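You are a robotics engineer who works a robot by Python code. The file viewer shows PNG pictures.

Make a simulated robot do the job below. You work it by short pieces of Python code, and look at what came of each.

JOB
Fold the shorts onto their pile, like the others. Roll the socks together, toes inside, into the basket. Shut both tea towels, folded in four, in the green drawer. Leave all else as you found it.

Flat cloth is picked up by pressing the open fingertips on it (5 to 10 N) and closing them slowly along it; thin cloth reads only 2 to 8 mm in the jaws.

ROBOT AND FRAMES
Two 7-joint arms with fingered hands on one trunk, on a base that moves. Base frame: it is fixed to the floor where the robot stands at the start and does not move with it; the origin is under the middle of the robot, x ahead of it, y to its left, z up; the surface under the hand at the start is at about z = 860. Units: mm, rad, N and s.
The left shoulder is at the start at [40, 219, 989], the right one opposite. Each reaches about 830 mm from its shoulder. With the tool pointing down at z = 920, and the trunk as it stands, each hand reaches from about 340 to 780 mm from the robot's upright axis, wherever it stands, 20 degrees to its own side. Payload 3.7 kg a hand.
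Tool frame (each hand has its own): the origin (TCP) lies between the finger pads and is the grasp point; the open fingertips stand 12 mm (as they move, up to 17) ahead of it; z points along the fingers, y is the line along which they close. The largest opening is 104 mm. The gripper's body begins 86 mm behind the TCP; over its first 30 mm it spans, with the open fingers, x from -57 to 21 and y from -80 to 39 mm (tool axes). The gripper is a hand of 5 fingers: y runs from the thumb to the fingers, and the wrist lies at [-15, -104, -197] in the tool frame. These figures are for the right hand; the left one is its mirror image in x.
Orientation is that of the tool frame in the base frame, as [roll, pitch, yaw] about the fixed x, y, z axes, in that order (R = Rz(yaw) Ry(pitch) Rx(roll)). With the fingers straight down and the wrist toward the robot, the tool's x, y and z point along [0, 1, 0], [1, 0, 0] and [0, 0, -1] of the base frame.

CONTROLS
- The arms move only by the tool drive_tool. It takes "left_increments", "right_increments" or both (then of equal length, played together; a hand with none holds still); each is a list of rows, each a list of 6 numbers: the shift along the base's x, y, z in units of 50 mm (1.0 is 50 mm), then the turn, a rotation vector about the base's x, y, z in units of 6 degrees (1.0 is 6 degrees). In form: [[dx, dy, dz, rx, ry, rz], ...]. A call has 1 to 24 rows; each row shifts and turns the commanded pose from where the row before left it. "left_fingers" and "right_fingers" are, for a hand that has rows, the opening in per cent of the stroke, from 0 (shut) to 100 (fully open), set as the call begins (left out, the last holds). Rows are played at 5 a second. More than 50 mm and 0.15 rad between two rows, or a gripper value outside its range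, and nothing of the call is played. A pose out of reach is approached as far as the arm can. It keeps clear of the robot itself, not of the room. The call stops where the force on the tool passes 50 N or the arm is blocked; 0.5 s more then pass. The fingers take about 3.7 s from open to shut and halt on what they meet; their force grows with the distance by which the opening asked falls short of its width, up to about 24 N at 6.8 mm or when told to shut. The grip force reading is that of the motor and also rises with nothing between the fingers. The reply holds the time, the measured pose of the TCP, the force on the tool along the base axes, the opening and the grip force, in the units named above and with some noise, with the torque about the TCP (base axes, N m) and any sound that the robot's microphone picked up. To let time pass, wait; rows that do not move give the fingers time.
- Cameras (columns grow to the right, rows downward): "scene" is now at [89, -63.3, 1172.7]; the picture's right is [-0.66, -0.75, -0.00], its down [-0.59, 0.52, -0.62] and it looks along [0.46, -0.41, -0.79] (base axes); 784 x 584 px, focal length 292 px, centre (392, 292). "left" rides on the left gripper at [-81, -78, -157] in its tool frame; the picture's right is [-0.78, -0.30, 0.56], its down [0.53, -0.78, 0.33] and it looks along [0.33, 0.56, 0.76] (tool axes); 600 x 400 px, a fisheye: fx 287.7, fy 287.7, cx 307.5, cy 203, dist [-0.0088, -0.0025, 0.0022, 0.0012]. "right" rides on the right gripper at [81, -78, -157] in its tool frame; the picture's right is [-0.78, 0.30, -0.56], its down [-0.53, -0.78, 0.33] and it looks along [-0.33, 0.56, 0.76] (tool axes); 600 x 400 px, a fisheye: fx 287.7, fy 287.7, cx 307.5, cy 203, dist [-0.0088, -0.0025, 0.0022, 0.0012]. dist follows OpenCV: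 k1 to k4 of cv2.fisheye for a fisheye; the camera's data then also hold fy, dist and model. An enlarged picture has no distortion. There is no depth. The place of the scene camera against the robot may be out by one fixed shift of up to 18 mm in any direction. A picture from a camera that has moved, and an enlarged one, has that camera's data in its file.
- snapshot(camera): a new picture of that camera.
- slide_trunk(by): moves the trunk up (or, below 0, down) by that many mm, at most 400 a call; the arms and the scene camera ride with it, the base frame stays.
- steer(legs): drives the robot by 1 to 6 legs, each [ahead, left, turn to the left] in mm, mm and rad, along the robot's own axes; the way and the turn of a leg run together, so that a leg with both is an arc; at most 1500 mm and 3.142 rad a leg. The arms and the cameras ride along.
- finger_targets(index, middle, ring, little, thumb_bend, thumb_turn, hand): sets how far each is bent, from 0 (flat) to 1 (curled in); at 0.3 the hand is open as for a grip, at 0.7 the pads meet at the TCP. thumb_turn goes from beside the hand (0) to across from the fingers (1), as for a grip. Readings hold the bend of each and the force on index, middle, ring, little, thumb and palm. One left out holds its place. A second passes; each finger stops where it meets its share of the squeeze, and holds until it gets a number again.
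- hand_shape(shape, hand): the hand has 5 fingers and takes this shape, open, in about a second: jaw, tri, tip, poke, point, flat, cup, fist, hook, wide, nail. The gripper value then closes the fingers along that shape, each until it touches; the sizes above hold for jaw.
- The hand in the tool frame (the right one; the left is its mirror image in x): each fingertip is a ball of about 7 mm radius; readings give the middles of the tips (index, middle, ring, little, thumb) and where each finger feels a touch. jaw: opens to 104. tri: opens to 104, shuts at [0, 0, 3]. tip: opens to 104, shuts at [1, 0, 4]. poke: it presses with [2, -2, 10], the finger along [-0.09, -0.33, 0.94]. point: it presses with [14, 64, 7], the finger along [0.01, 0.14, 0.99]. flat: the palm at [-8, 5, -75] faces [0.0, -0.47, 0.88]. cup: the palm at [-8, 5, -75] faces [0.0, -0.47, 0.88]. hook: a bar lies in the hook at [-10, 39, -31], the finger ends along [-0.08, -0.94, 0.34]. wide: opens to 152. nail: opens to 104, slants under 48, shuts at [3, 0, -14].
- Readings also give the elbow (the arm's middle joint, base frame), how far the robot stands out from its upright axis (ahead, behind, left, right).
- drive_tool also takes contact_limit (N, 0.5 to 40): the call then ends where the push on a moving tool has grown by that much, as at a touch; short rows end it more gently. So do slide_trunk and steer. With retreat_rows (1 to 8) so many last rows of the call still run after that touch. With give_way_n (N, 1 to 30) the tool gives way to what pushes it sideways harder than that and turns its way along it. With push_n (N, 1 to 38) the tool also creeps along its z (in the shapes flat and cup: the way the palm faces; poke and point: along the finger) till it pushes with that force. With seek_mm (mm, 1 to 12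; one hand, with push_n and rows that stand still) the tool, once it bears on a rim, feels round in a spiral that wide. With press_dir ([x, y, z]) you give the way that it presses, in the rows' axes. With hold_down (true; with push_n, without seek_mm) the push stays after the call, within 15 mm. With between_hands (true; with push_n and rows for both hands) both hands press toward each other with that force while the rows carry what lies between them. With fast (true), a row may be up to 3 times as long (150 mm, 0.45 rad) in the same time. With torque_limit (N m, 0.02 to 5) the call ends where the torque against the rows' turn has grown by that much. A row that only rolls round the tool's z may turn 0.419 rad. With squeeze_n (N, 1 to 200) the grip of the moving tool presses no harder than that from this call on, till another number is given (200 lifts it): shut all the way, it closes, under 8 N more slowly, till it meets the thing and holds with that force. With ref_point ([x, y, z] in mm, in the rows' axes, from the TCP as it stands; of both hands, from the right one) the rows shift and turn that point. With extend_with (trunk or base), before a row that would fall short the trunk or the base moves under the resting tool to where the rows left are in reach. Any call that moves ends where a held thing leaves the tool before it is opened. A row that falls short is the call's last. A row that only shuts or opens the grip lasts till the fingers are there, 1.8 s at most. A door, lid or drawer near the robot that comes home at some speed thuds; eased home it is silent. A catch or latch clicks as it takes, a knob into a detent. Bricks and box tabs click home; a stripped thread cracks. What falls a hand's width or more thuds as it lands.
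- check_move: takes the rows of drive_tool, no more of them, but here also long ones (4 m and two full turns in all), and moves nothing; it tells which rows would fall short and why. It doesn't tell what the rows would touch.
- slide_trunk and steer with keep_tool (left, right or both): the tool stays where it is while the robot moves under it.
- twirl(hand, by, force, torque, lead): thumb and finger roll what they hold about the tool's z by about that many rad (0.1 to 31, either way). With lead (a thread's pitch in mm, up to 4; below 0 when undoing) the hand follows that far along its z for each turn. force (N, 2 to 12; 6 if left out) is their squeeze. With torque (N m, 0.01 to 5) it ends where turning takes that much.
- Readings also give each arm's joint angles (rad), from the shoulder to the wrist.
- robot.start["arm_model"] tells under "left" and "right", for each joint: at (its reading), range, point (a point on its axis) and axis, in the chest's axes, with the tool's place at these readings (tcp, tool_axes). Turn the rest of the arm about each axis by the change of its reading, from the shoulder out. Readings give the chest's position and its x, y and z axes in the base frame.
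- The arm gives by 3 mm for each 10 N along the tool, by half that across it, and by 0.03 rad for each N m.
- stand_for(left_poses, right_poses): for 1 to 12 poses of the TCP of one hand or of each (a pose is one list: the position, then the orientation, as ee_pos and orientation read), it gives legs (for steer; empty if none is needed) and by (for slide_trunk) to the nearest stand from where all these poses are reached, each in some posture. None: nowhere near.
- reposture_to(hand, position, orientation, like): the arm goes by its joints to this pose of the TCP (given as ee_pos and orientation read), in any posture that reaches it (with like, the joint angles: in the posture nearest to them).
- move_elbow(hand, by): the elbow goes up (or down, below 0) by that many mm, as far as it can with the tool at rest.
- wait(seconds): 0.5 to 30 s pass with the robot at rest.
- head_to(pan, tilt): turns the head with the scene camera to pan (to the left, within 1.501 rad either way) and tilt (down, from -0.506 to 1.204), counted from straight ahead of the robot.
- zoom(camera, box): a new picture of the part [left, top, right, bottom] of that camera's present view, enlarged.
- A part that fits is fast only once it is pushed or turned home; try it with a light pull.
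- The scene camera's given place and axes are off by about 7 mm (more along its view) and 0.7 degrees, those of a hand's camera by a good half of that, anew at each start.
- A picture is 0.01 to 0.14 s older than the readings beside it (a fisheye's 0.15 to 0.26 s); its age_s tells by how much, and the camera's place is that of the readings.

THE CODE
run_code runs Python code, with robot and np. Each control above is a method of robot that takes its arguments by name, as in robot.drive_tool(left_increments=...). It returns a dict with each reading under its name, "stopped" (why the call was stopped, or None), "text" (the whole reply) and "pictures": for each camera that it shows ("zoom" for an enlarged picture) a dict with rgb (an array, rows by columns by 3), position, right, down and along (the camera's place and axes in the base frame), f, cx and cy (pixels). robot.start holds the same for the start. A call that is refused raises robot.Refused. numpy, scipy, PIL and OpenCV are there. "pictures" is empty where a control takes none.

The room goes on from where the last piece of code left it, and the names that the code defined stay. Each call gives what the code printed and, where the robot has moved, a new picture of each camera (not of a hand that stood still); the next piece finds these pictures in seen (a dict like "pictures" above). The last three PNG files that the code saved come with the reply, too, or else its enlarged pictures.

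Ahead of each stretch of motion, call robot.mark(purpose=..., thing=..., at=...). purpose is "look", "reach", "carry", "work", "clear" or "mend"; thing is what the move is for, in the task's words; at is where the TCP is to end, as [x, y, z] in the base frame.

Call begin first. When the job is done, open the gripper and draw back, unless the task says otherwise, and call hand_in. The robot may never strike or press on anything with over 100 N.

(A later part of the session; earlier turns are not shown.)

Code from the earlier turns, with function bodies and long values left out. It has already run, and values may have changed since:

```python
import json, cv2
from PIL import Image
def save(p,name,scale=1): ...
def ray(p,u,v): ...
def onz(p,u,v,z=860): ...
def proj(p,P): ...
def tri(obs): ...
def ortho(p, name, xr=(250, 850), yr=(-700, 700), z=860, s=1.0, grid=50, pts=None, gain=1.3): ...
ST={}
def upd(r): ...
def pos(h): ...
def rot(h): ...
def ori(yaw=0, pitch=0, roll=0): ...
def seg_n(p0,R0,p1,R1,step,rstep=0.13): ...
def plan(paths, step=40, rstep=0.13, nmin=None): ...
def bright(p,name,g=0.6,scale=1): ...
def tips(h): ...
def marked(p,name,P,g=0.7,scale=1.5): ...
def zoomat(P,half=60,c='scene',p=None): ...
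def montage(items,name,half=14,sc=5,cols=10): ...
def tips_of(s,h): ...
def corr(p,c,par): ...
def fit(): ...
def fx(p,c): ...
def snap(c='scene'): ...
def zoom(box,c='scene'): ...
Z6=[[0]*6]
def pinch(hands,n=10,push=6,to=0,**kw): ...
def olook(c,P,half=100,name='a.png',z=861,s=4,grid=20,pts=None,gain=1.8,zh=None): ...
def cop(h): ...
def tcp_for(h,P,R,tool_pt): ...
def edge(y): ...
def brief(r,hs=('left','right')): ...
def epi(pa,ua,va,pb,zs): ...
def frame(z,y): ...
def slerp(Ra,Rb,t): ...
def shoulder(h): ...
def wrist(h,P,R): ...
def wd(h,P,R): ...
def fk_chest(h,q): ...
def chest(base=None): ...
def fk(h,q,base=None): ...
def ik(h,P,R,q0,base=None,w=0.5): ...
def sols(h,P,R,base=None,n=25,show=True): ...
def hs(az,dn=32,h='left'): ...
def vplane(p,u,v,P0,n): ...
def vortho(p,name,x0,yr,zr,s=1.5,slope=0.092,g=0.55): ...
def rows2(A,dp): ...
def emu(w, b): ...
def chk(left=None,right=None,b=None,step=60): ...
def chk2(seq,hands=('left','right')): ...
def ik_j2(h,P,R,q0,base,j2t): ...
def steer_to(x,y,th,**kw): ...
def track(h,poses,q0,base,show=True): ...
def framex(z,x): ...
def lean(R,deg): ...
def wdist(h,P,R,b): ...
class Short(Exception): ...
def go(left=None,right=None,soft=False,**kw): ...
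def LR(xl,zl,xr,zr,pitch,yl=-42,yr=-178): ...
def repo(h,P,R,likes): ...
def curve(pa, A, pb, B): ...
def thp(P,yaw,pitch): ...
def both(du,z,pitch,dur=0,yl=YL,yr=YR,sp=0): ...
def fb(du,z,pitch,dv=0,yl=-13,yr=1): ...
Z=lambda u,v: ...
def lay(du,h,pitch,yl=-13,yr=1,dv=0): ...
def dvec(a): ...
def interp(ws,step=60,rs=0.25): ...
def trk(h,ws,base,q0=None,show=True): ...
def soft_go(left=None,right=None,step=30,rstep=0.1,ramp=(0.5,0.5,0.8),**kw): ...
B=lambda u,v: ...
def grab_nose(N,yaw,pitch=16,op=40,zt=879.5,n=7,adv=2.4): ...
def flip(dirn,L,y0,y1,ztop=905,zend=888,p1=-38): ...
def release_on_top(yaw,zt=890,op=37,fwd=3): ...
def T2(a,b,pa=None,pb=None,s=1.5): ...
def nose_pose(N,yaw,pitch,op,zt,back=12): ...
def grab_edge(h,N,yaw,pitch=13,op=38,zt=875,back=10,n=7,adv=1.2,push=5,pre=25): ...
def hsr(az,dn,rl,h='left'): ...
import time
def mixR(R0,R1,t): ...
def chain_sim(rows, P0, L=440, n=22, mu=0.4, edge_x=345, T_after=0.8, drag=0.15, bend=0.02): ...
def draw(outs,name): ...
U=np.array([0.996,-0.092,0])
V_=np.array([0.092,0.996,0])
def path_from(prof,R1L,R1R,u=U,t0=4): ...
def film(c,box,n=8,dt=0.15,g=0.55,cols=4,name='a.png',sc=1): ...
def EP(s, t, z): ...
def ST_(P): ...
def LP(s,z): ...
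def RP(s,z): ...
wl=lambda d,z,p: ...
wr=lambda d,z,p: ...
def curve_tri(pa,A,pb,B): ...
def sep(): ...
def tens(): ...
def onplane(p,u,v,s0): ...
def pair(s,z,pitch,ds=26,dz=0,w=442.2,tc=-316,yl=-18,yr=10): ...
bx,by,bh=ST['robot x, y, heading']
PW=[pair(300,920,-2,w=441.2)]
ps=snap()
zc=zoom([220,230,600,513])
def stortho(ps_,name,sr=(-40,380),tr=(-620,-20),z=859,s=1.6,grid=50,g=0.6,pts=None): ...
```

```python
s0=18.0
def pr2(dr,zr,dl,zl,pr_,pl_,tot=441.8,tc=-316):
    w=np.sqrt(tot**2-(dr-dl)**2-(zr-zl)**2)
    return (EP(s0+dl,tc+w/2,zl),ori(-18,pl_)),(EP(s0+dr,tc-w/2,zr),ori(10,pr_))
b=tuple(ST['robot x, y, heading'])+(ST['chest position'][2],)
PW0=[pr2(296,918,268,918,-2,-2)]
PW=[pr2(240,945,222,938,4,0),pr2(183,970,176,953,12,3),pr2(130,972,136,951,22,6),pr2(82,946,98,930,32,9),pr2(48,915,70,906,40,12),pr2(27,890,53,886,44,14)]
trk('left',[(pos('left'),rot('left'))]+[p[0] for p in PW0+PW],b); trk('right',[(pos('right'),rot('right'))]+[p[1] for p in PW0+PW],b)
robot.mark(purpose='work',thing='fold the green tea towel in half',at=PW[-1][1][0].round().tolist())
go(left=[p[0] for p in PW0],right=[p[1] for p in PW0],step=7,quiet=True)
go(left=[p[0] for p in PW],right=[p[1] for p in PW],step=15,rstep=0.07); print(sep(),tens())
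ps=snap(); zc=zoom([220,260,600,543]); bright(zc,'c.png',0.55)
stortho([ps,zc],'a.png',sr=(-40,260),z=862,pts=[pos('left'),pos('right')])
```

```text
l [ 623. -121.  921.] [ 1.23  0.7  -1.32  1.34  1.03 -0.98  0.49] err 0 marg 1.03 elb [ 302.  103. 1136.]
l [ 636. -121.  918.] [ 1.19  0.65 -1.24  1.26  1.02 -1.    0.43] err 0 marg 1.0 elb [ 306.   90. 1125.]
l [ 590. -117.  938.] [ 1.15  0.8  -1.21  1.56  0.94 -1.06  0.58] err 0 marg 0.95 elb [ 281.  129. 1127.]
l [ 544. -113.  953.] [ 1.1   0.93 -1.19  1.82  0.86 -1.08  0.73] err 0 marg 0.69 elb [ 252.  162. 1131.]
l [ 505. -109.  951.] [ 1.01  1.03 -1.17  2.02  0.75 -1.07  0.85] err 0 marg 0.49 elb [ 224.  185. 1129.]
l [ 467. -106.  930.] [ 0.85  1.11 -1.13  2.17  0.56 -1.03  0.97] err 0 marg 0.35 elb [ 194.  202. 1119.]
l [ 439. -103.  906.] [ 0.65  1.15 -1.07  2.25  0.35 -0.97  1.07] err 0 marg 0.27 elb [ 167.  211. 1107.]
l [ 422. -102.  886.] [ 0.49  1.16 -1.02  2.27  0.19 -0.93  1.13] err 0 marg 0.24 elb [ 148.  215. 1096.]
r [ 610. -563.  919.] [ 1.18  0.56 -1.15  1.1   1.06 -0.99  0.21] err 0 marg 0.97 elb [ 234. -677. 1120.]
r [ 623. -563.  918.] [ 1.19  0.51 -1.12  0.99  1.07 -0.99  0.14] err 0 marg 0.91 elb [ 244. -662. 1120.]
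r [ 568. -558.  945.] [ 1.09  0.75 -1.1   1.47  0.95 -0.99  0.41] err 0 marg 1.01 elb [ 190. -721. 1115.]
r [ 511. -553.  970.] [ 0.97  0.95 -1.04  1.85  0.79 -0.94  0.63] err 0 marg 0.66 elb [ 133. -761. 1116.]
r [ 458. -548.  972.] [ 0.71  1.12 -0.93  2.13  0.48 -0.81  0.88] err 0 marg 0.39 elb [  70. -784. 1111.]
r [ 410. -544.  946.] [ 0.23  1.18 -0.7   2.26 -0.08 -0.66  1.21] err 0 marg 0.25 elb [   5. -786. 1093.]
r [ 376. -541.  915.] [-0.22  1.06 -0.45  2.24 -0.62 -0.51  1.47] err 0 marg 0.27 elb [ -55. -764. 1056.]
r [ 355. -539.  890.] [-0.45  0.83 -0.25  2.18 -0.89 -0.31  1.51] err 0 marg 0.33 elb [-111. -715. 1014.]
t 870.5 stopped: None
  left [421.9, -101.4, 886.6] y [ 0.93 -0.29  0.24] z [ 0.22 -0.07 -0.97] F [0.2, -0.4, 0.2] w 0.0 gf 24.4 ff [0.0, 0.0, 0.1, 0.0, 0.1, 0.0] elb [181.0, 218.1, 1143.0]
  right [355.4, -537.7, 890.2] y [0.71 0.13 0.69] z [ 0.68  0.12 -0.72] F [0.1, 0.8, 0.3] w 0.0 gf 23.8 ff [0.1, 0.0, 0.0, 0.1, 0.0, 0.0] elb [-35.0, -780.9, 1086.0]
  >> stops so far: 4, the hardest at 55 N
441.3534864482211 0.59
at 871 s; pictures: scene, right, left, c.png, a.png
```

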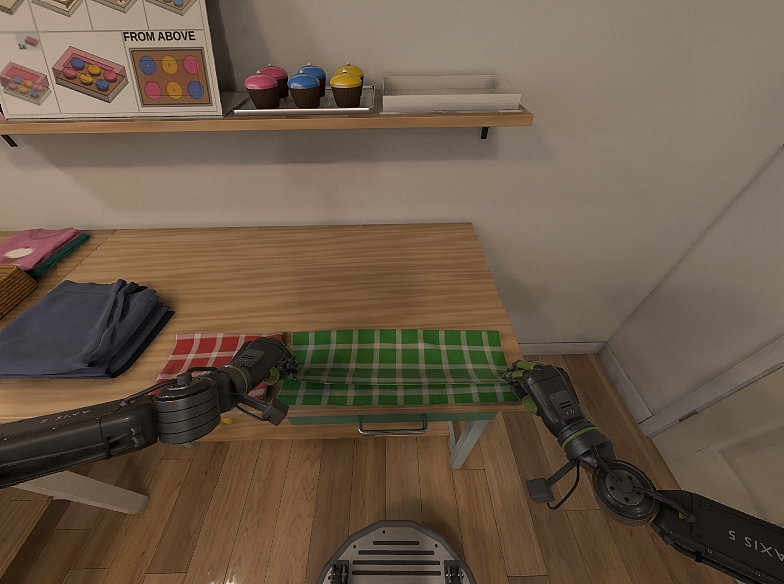

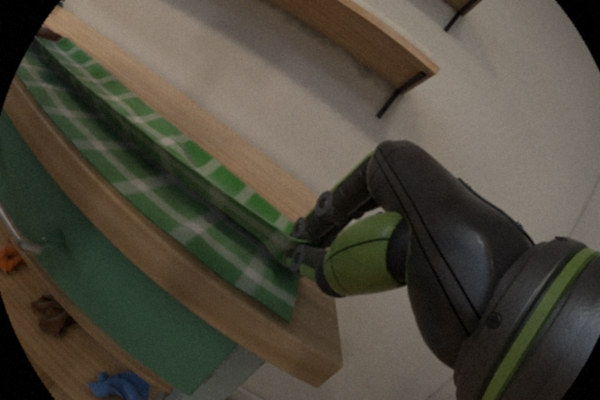

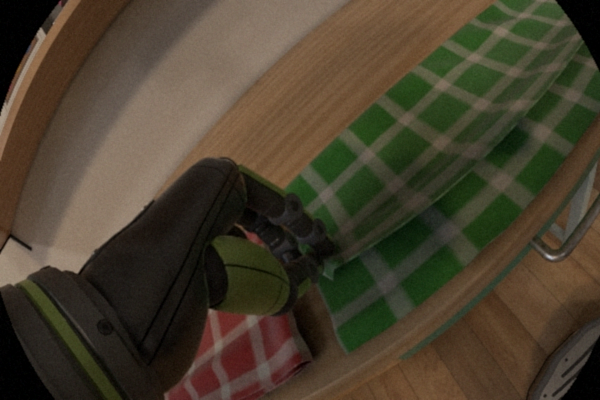

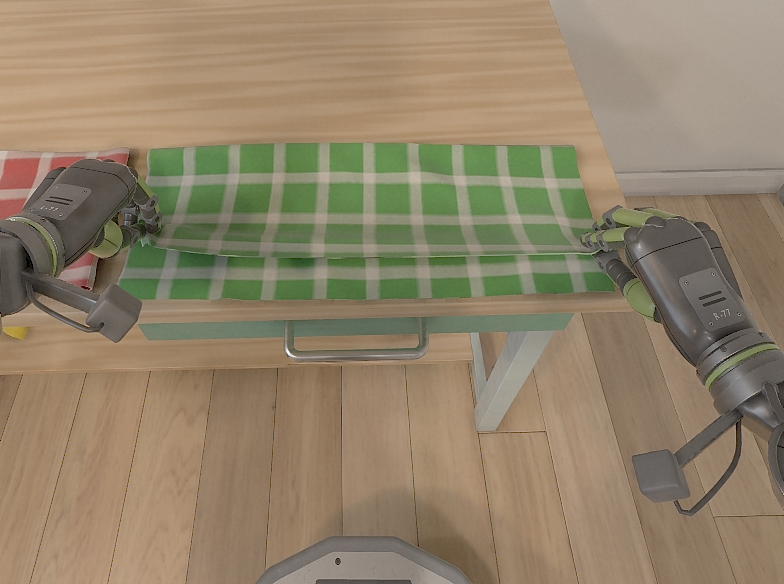

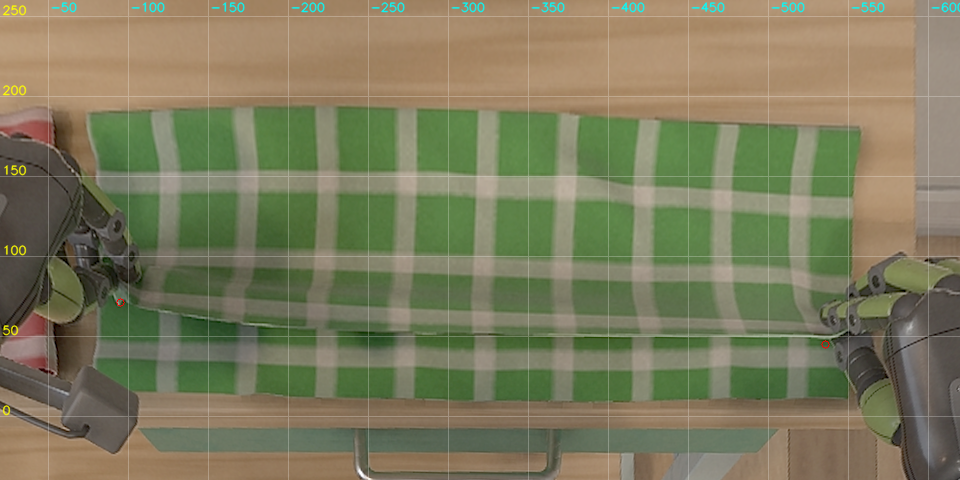

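```python
PW=[pr2(17,885,34,880,45,16,tot=442.5)]
go(left=[p[0] for p in PW],right=[p[1] for p in PW],step=6,rstep=0.07); print(sep(),tens())
ps=snap(); zc=zoom([240,270,560,508]); 
stortho([ps,zc],'a.png',sr=(-40,260),z=864,pts=[pos('left'),pos('right')])
z1=zoom([260,170,460,370],'left'); bright(z1,'b.png',0.5)
z3=zoom([170,170,370,370],'right'); bright(z3,'c.png',0.5)
```

```text
t 872.3 stopped: None
  left [402.3, -99.2, 879.3] y [ 0.91 -0.3   0.28] z [ 0.26 -0.09 -0.96] F [0.1, -1.1, 0.2] w 0.0 gf 24.1 ff [0.0, 0.0, 0.0, 0.0, 0.0, 0.1] elb [167.9, 223.9, 1140.9]
  right [344.2, -538.5, 885.2] y [0.7  0.12 0.71] z [ 0.7   0.12 -0.71] F [-0.3, 0.9, 0.0] w 0.0 gf 23.8 ff [0.0, 0.1, 0.1, 0.1, 0.0, 0.0] elb [-41.2, -781.0, 1086.9]
  >> stops so far: 4, the hardest at 55 N
443.1646533738899 0.98
at 873 s; pictures: scene, right, left, a.png, b.png, c.png
```

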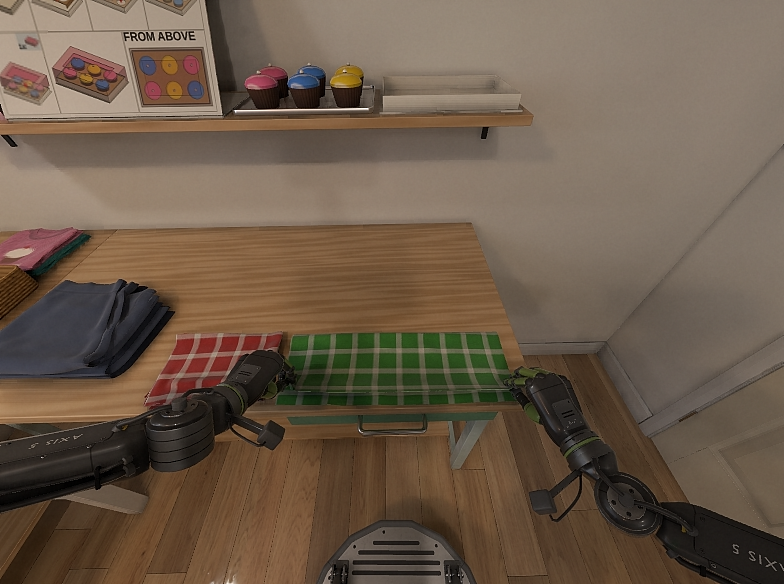

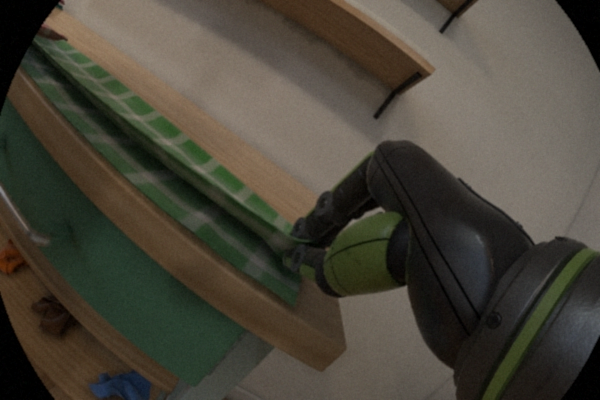

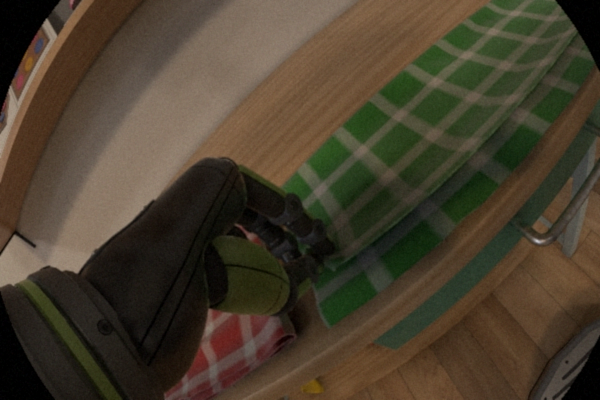

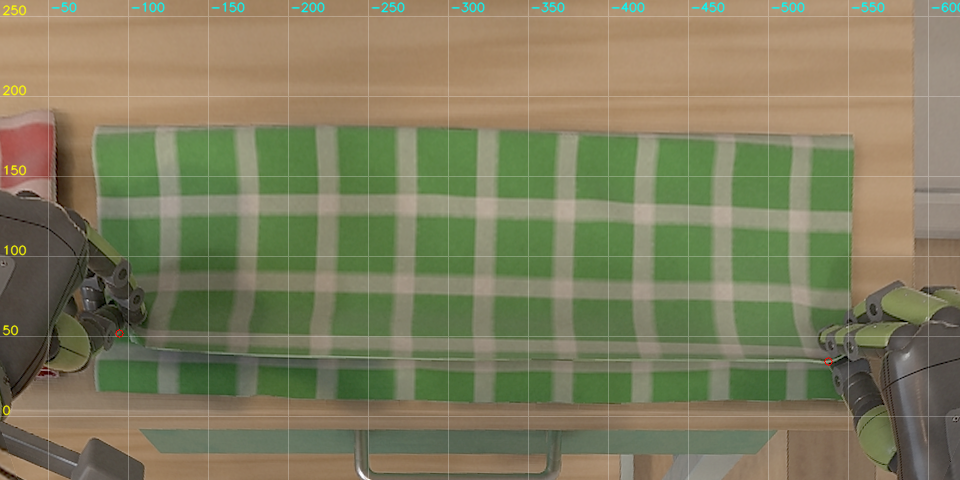

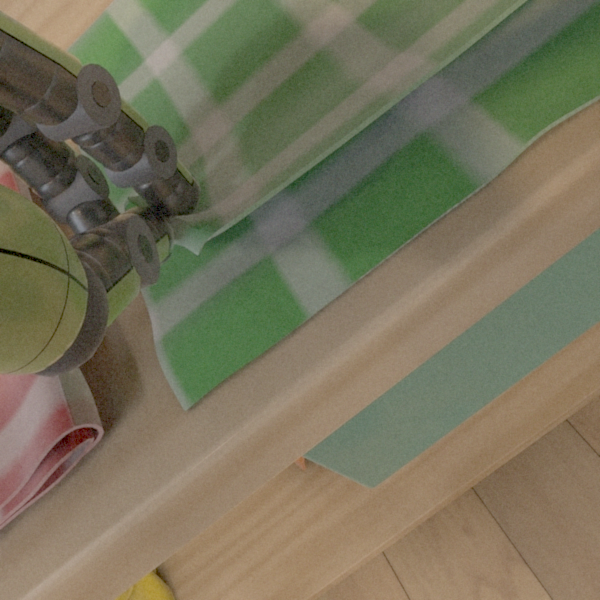

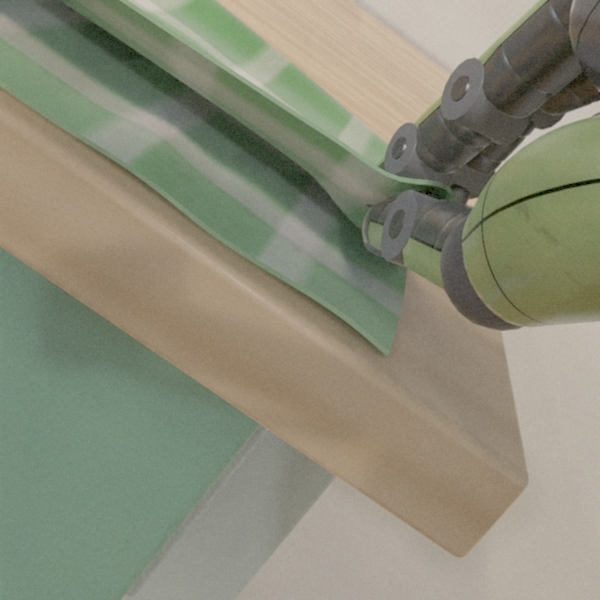

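```python
PL,PR=pos('left'),pos('right')
robot.mark(purpose='clear',thing='green tea towel',at=(PR-V_*55-U*15+[0,0,25]).round().tolist())
r=upd(robot.drive_tool(left_increments=Z6*6,right_increments=Z6*6,left_fingers=28,right_fingers=26))
go(left=[(PL-U*3+[0,0,10],rot('left')),(PL-U*6+V_*6+[0,0,35],rot('left')),(PL-U*10+V_*10+[0,0,70],rot('left'))],
   right=[(PR-V_*22-U*3+[0,0,1],rot('right')),(PR-V_*48-U*8+[0,0,6],rot('right')),(PR-V_*60-U*15+[0,0,25],rot('right'))],step=11)
ps=snap(); zc=zoom([240,270,560,508]); 
stortho([ps,zc],'a.png',sr=(-40,260),z=862)
z1=zoom([260,170,460,370],'left'); bright(z1,'b.png',0.5)
z3=zoom([130,170,330,370],'right'); bright(z3,'c.png',0.5)
```

```text
t 877.1 stopped: None
  left [393.4, -88.0, 949.7] y [ 0.91 -0.3   0.28] z [ 0.26 -0.09 -0.96] F [0.4, -0.2, -0.1] w 29.3 gf 0.0 ff [0.0, 0.0, 0.0, 0.0, 0.0, 0.0] elb [144.0, 240.1, 1178.0]
  right [323.6, -596.7, 910.3] y [0.7  0.12 0.7 ] z [ 0.69  0.13 -0.71] F [0.4, 0.1, 0.2] w 27.7 gf 0.1 ff [0.0, 0.0, 0.0, 0.1, 0.0, 0.0] elb [-38.1, -806.9, 1171.1]
  >> stops so far: 4, the hardest at 55 N
at 877 s; pictures: scene, right, left, a.png, b.png, c.png
```

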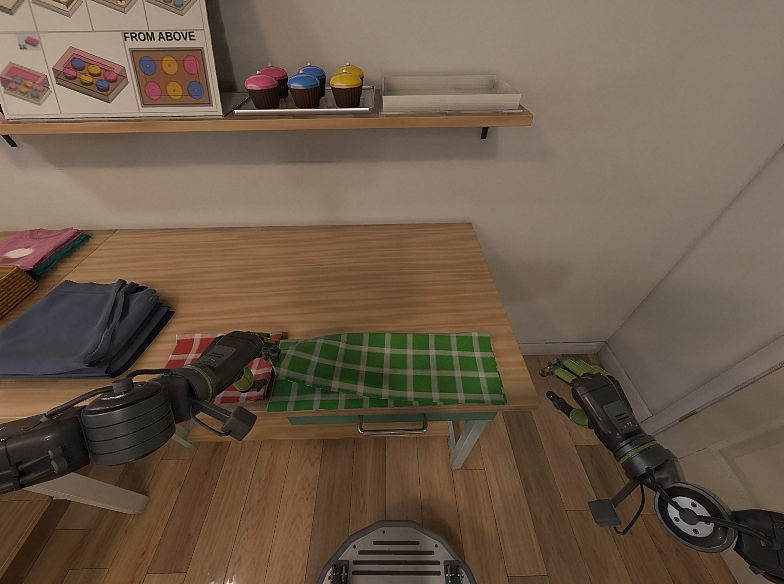

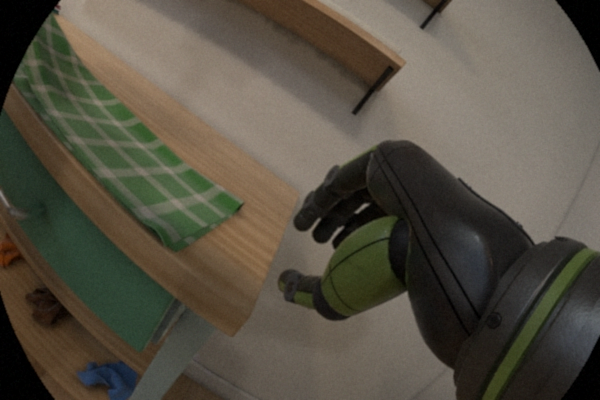

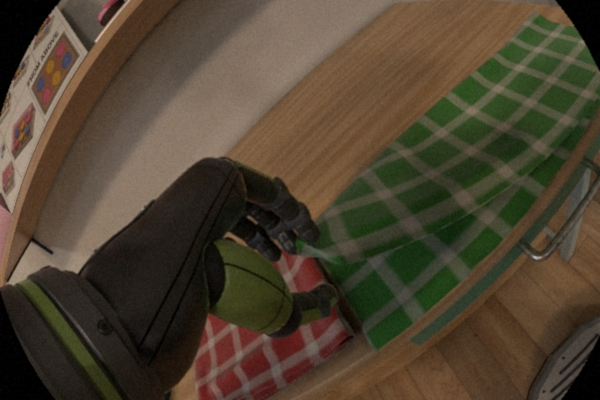

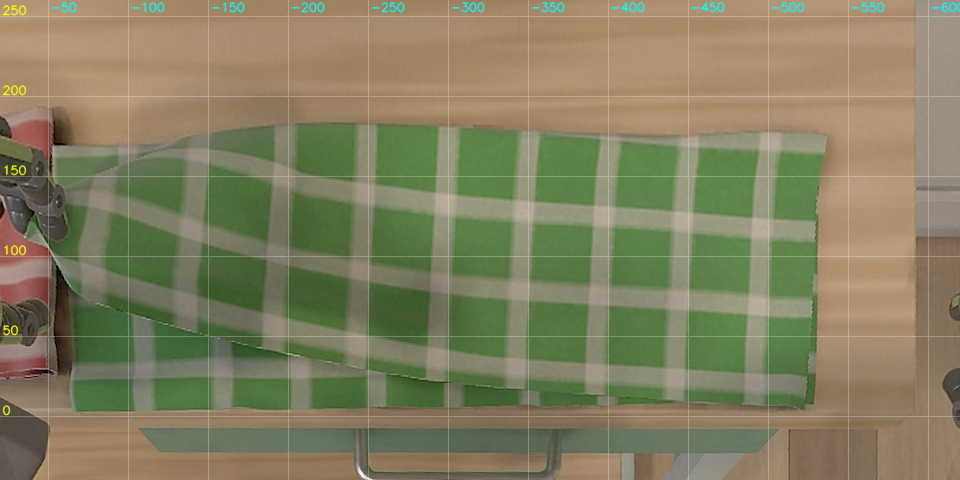

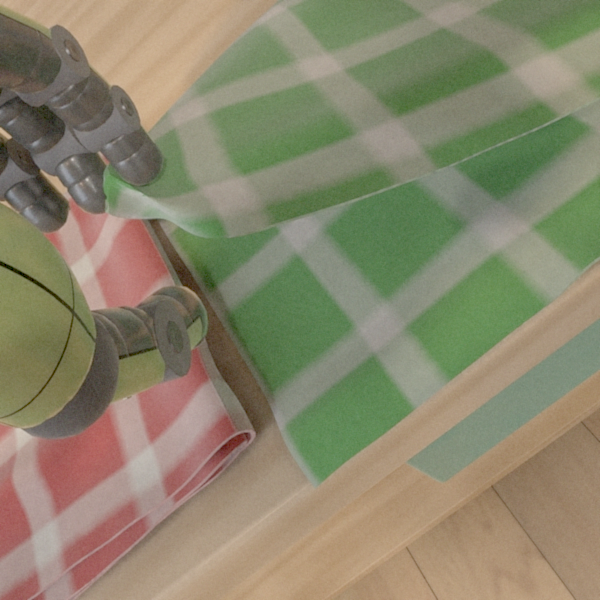

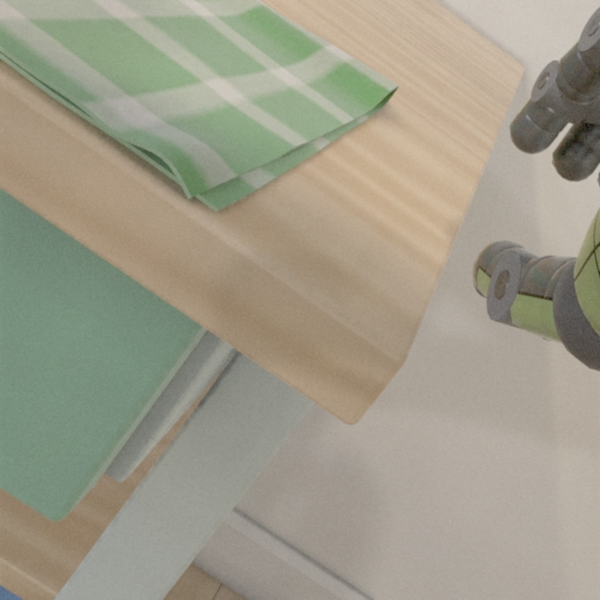

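```python
Rl=ori(-14,4); tipP=EP(40,-74,885); P=tipP-Rl.apply([2.5,21,3.5])
robot.mark(purpose='mend',thing='green tea towel corner, wedged between two fingers',at=P.round().tolist())
b=tuple(ST['robot x, y, heading'])+(ST['chest position'][2],)
trk('left',[(pos('left'),rot('left')),(P,Rl)],b)
go(left=[(P+[6,2,22],mixR(rot('left'),Rl,0.7)),(P,Rl)],step=12,quiet=True); print([ST_(x) for x in tips('left')],ST['left_bend'])
ps=snap(); zc=zoom([240,270,560,508]); 
stortho([ps,zc],'a.png',sr=(-40,260),z=862)
z1=zoom([260,170,460,370],'left'); bright(z1,'b.png',0.5)
```

```text
l [393. -88. 950.] [ 0.8   1.37 -1.26  2.48  0.24 -0.95  1.28] err 0 marg 0.04 elb [ 137.  239. 1165.]
l [372. -75. 887.] [ 0.58  1.28 -1.11  2.39  0.36 -1.06  1.18] err 0 marg 0.08 elb [ 140.  230. 1131.]
[array([ 39.8, -82.4, 884.2]), array([ 41.7, -66. , 883.6]), array([ 45.5, -50.2, 887.2]), array([ 47.8, -35.2, 900.3]), array([ -3.3, -70.4, 881.9])] [0.58, 0.59, 0.58, 0.59, 0.59, 1.0]
at 879 s; pictures: scene, left, a.png, b.png
```

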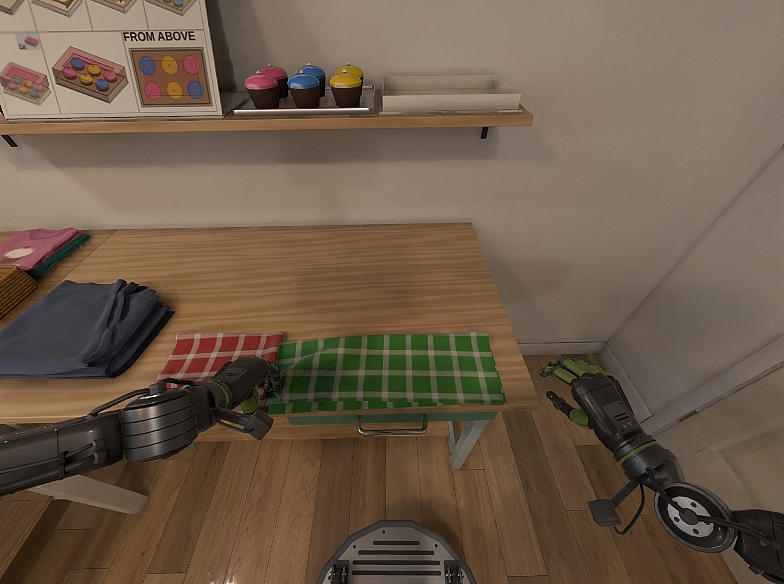

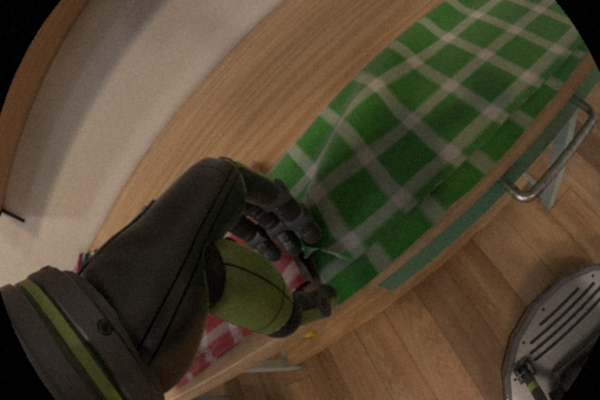

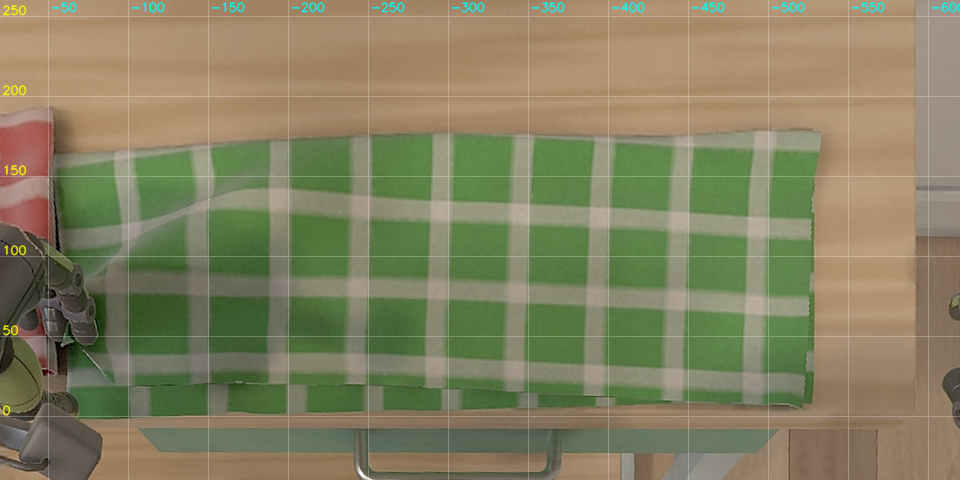

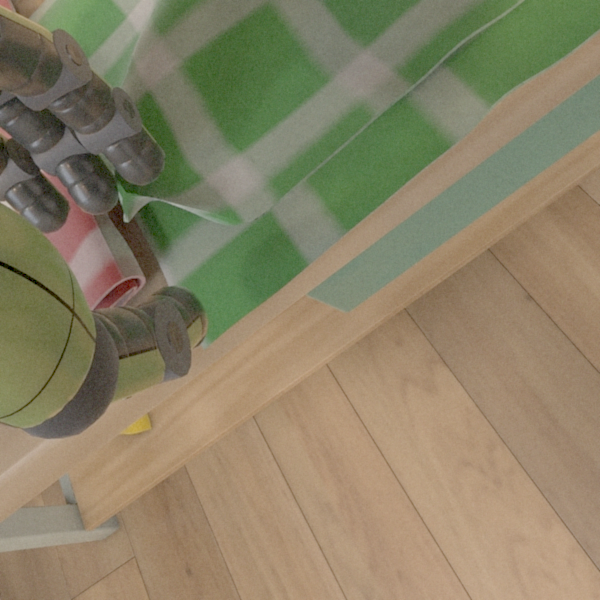

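```python
P=pos('left')-U*12-V_*4+[0,0,-3]
go(left=[(P,rot('left'))],step=6,quiet=True)
r=upd(robot.finger_targets(hand='left',index=0.49,middle=0.66)); print([ST_(x) for x in tips('left')],ST['left_bend'],r['stopped'])
ps=snap(); zc=zoom([240,270,560,508]); 
stortho([ps,zc],'a.png',sr=(-40,260),z=862)
z1=zoom([260,170,460,370],'left'); bright(z1,'b.png',0.5)
```

```text
[array([ 39.8, -89. , 881.9]), array([ 21.2, -68.5, 880.9]), array([ 33.3, -54.2, 884.4]), array([ 35.6, -39.1, 897.5]), array([-15.5, -74.4, 879.1])] [0.49, 0.65, 0.58, 0.59, 0.59, 1.0] None
at 881 s; pictures: scene, left, a.png, b.png
```

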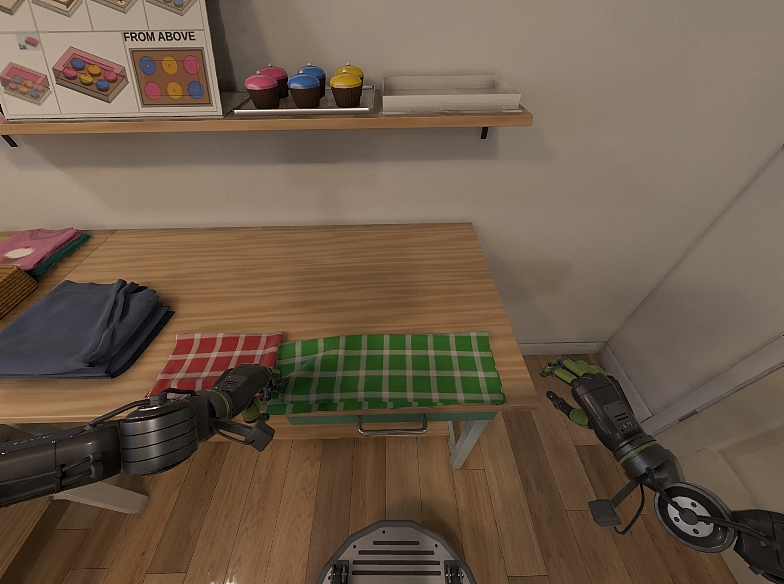

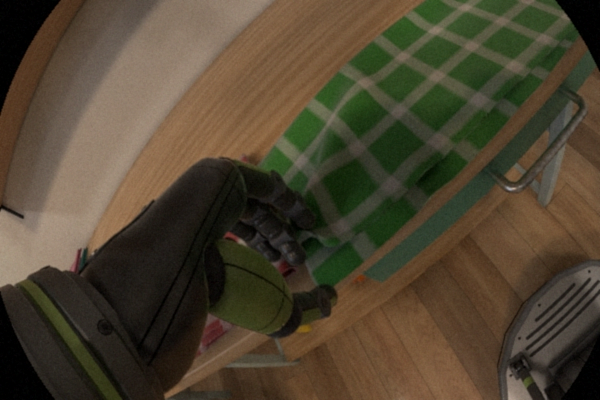

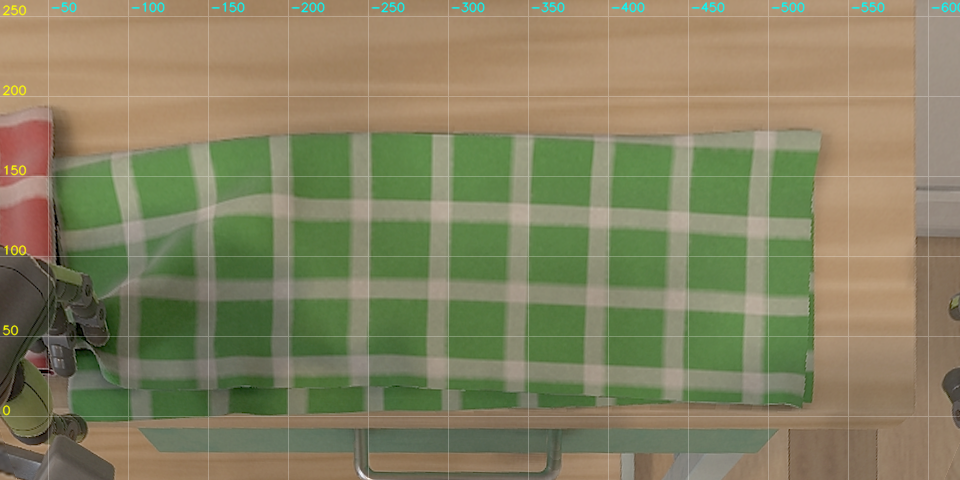

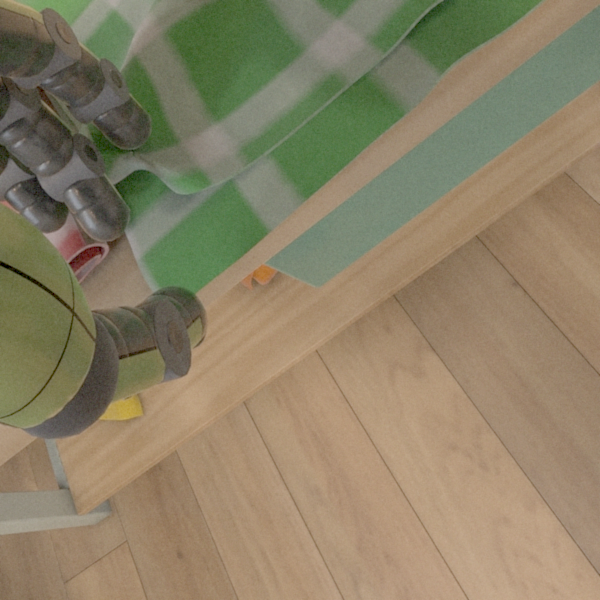

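```python
P=pos('left')
robot.mark(purpose='clear',thing='green tea towel',at=(P+V_*12+[0,0,45]).round().tolist())
go(left=[(P-U*3+V_*4+[0,0,10],rot('left')),(P+U*2+V_*12+[0,0,45],ori(-14,0))],step=9,quiet=True)
ps=snap(); zc=zoom([240,270,560,508]); 
stortho([ps,zc],'a.png',sr=(-40,260),z=862)
z1=zoom([260,170,460,370],'left'); bright(z1,'b.png',0.5)
```

```text
at 883 s; pictures: scene, left, a.png, b.png
```

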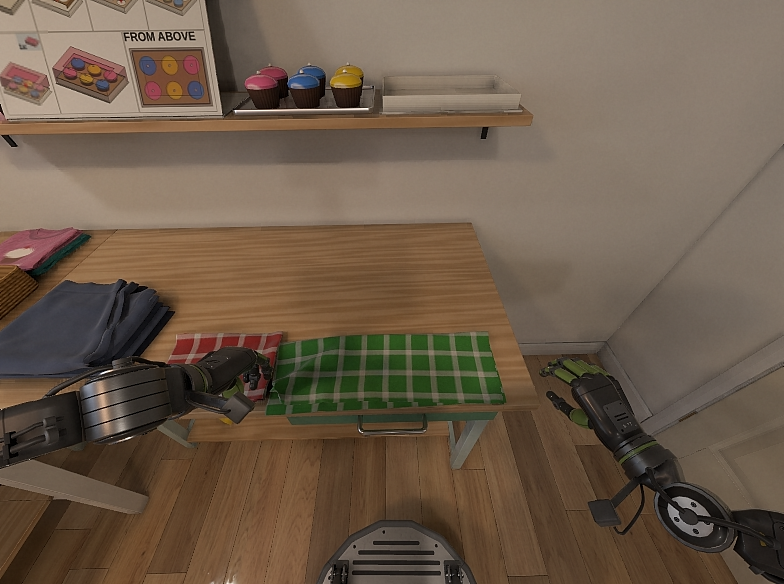

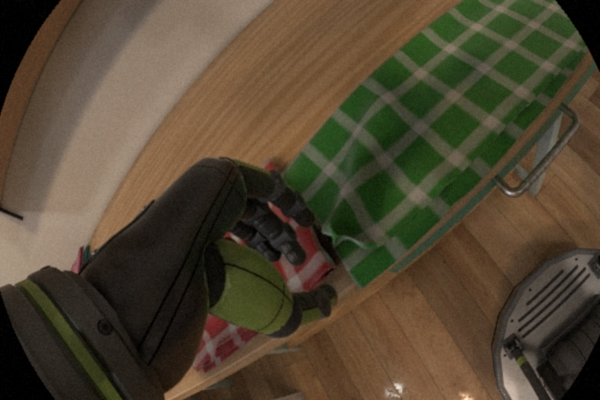

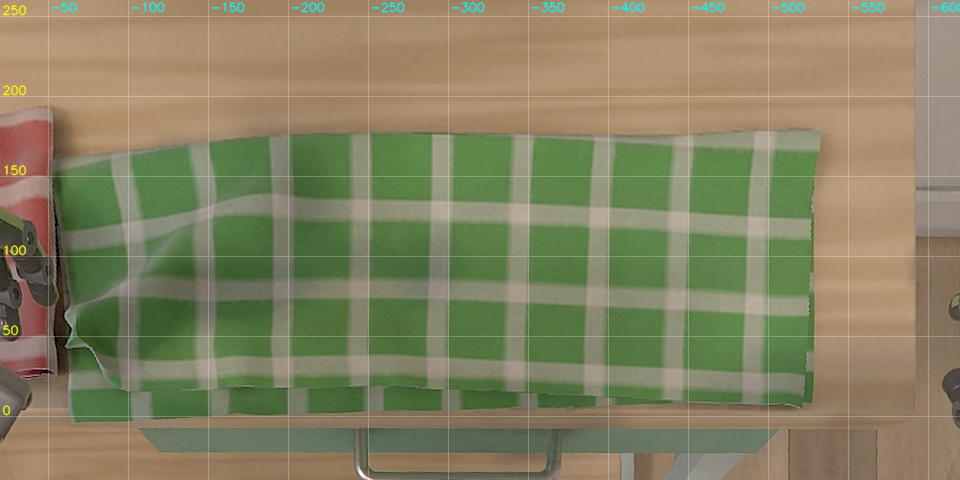

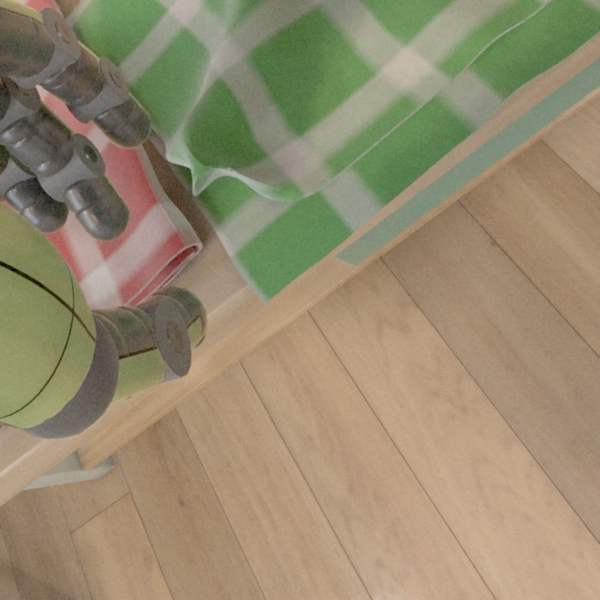

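```python
time.sleep(2)
za=zoomat(EP(45,-80,868),34,'scene'); bright(za,'a.png',0.5)
z1=zoom([305,195,395,285],'left'); bright(z1,'b.png',0.45)
z3=zoomat(EP(45,-80,868),40,'right'); bright(z3,'c.png',0.5)
```

```text
at 883 s; pictures: a.png, b.png, c.png
```

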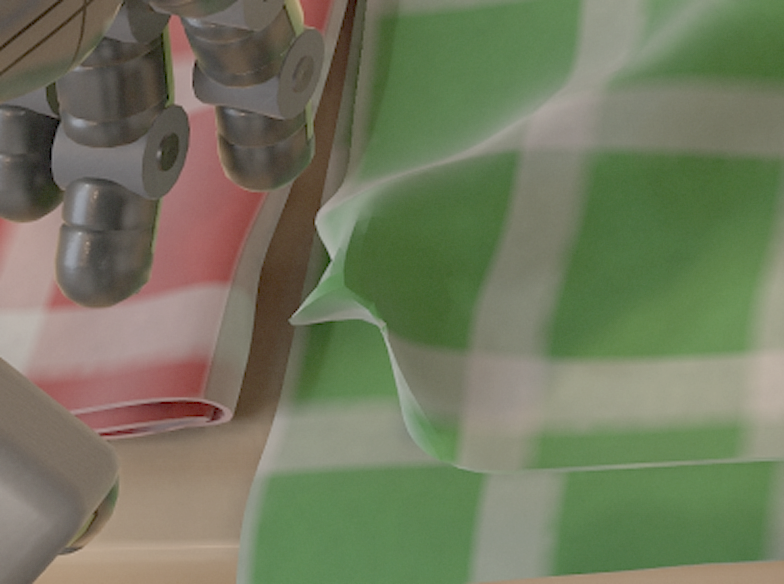

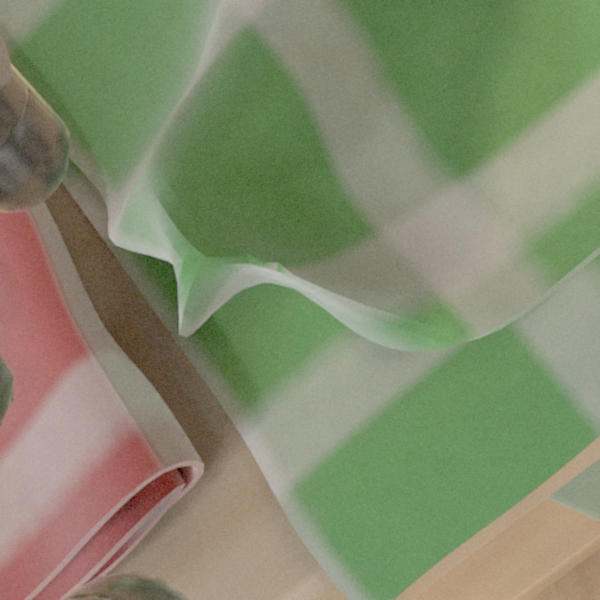

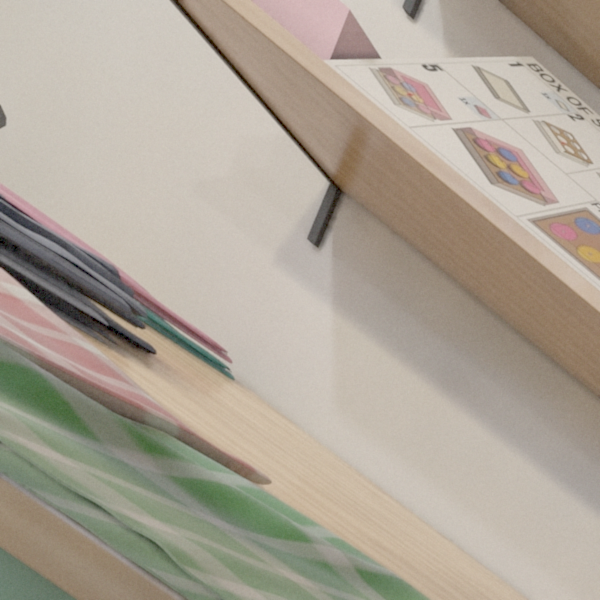

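```python
for n,a,c in [('tip',(291,322),(183,336)),('ridge',(317,218),(112,243)),('notch',(331,260),(174,264)),('bend',(384,327),(275,268)),('hem',(440,462),(420,351)),('x11',(508,390),(455,240)),('x12',(560,115),(232,5)),('lowhem',(268,445),(262,460))]:
    P_,e=tri([(za,*a),(z1,*c)]); print(n,ST_(P_),e)
print(ST_(pos('left')),ST['left_joint angles'])
```

```text
tip [ 38.4 -65.1 869. ] [1.1 1.1]
ridge [ 64.7 -58.8 856.1] [0.7 0.7]
notch [ 51.2 -67.7 864.7] [1.7 1.7]
bend [ 36.4 -81.9 870.8] [0.9 0.9]
hem [ 25.  -86.6 844.2] [0.1 0.1]
x11 [  27.9 -102.4  862.3] [1.4 1.4]
x12 [ 90.2 -93.9 845.4] [0.2 0.2]
lowhem [ 18.6 -65.  865.4] [0.9 0.9]
[  8.1 -65.2 928.6] [1.018, 1.386, -1.414, 2.468, 0.609, -1.087, 1.171]
at 883 s; pictures: none, as the robot has not moved
```

```python
robot.mark(purpose='mend',thing='smooth the green tea towel corner',at=EP(-8,-72,876).round().tolist())
r=upd(robot.finger_targets(hand='left',index=0.58,middle=0.58,ring=0.95,little=0.95)); print(ST['left_fingertips'])
Rl=ori(-16,-10); ft=np.array(ST['left_fingertips']); mid=(ft[0]+ft[1])/2
def at_tip(P): return np.array(P)-Rl.apply(mid)
b=tuple(ST['robot x, y, heading'])+(ST['chest position'][2],)
W=[(at_tip(EP(66,-80,900)),Rl),(at_tip(EP(66,-80,880)),Rl),(at_tip(EP(15,-72,871)),Rl)]
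trk('left',[(pos('left'),rot('left'))]+W,b)
print([ST_(W[2][0]+Rl.apply(x)) for x in ft])
go(left=W[:2],step=16,quiet=True)
r=upd(robot.drive_tool(left_increments=[[0,0,-0.06,0,0,0]]*5,contact_limit=1.5)); print(r['stopped'],ST['left_ft_force'],[ST_(x) for x in tips('left')])
z1=zoom([260,170,460,370],'left'); bright(z1,'b.png',0.5)
za=zoomat(EP(45,-80,868),34,'scene'); bright(za,'a.png',0.5)
```

```text
[[-5.7, 25.9, 4.2], [11.3, 24.2, 4.2], [24.0, -16.9, -21.7], [34.9, -11.7, -26.5], [-0.6, -22.6, 3.2]]
l [362. -66. 929.] [ 0.89  1.37 -1.26  2.45  0.63 -1.11  1.13] err 0 marg 0.06 elb [ 143.  238. 1169.]
l [395. -82. 908.] [ 0.99  1.16 -1.27  2.22  0.87 -1.22  0.94] err 0 marg 0.29 elb [ 194.  209. 1143.]
l [395. -82. 888.] [ 0.93  1.15 -1.27  2.19  0.81 -1.19  0.94] err 0 marg 0.32 elb [ 193.  207. 1133.]
l [345. -69. 879.] [ 0.78  1.26 -1.23  2.35  0.71 -1.16  1.02] err 0 marg 0.16 elb [ 159.  226. 1140.]
[array([ 14.2, -80.5, 870.9]), array([ 15.8, -63.5, 871.1]), array([-17.2, -44.3, 903.8]), array([ -9.3, -34.7, 907.6]), array([-31.6, -66.7, 880.3])]
stopped in row 5 (left hand): the force on the tool changed by as much as was asked; the commanded pose now lies on the row's line, as far along as the tool got [-0.1, 0.0, 0.0] [array([ 63.5, -88.5, 867.7]), array([ 65.7, -72.5, 869. ]), array([ 42.4, -54.5, 933.2]), array([ 44.9, -43.7, 937.6]), array([ 19.5, -74.8, 877.1])]
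at 887 s; pictures: scene, left, b.png, a.png
```

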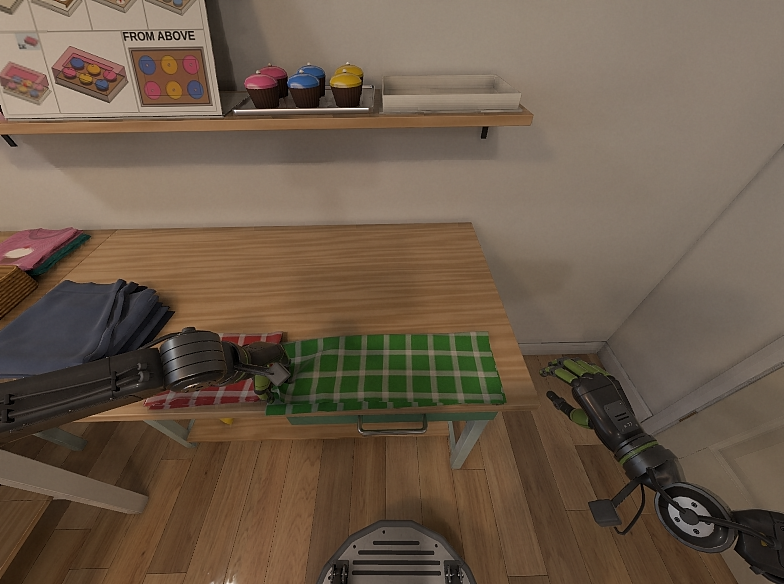

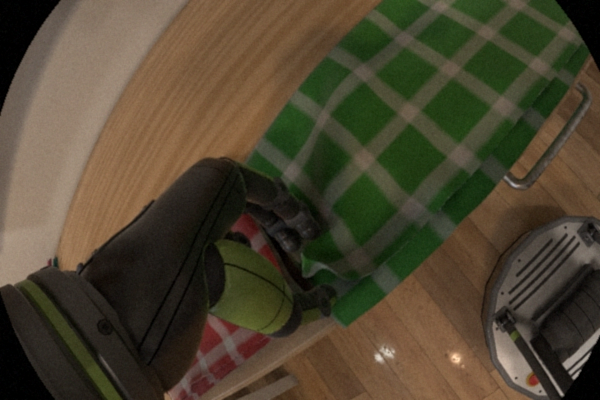

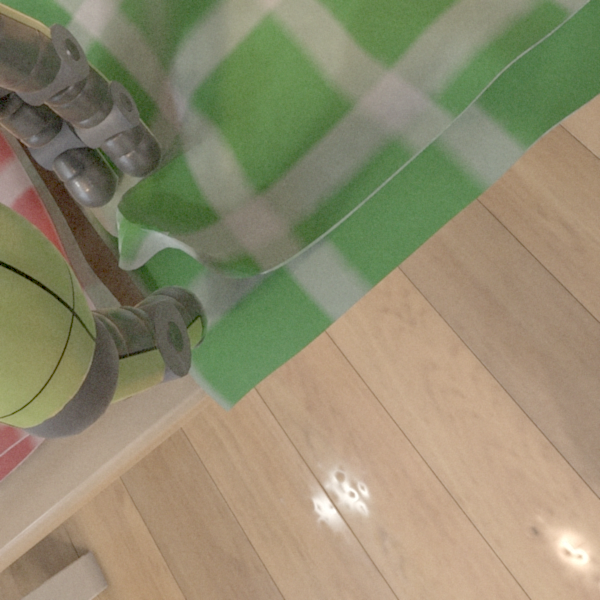

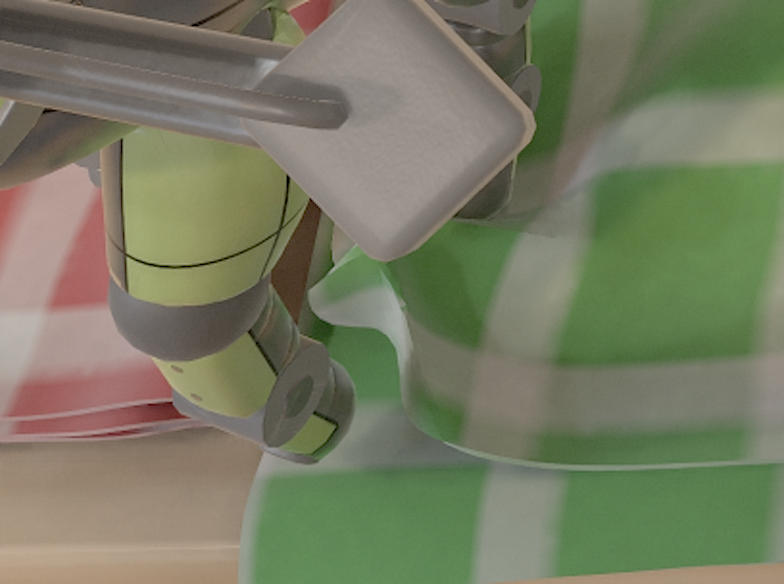

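```python
P=pos('left')
go(left=[(P+[0,0,2.5]-U*3,Rl),(P+[0,0,2.5]-U*28+V_*2,Rl)],step=4,quiet=True); print(ST['left_ft_force'],[ST_(x) for x in tips('left')])
z1=zoom([260,170,460,370],'left'); bright(z1,'b.png',0.5)
za=zoomat(EP(35,-80,868),34,'scene'); bright(za,'a.png',0.5)
ps=snap(); zc=zoom([240,270,560,508]); stortho([ps,zc],'c.png',sr=(-40,260),z=862)
```

```text
[0.2, 0.3, -0.7] [array([ 36.4, -85.7, 870.4]), array([ 38.9, -69. , 871.1]), array([ 15. , -51.4, 935.5]), array([ 17.3, -40.5, 939.8]), array([ -7.7, -72.4, 879.7])]
at 889 s; pictures: scene, left, b.png, a.png, c.png
```

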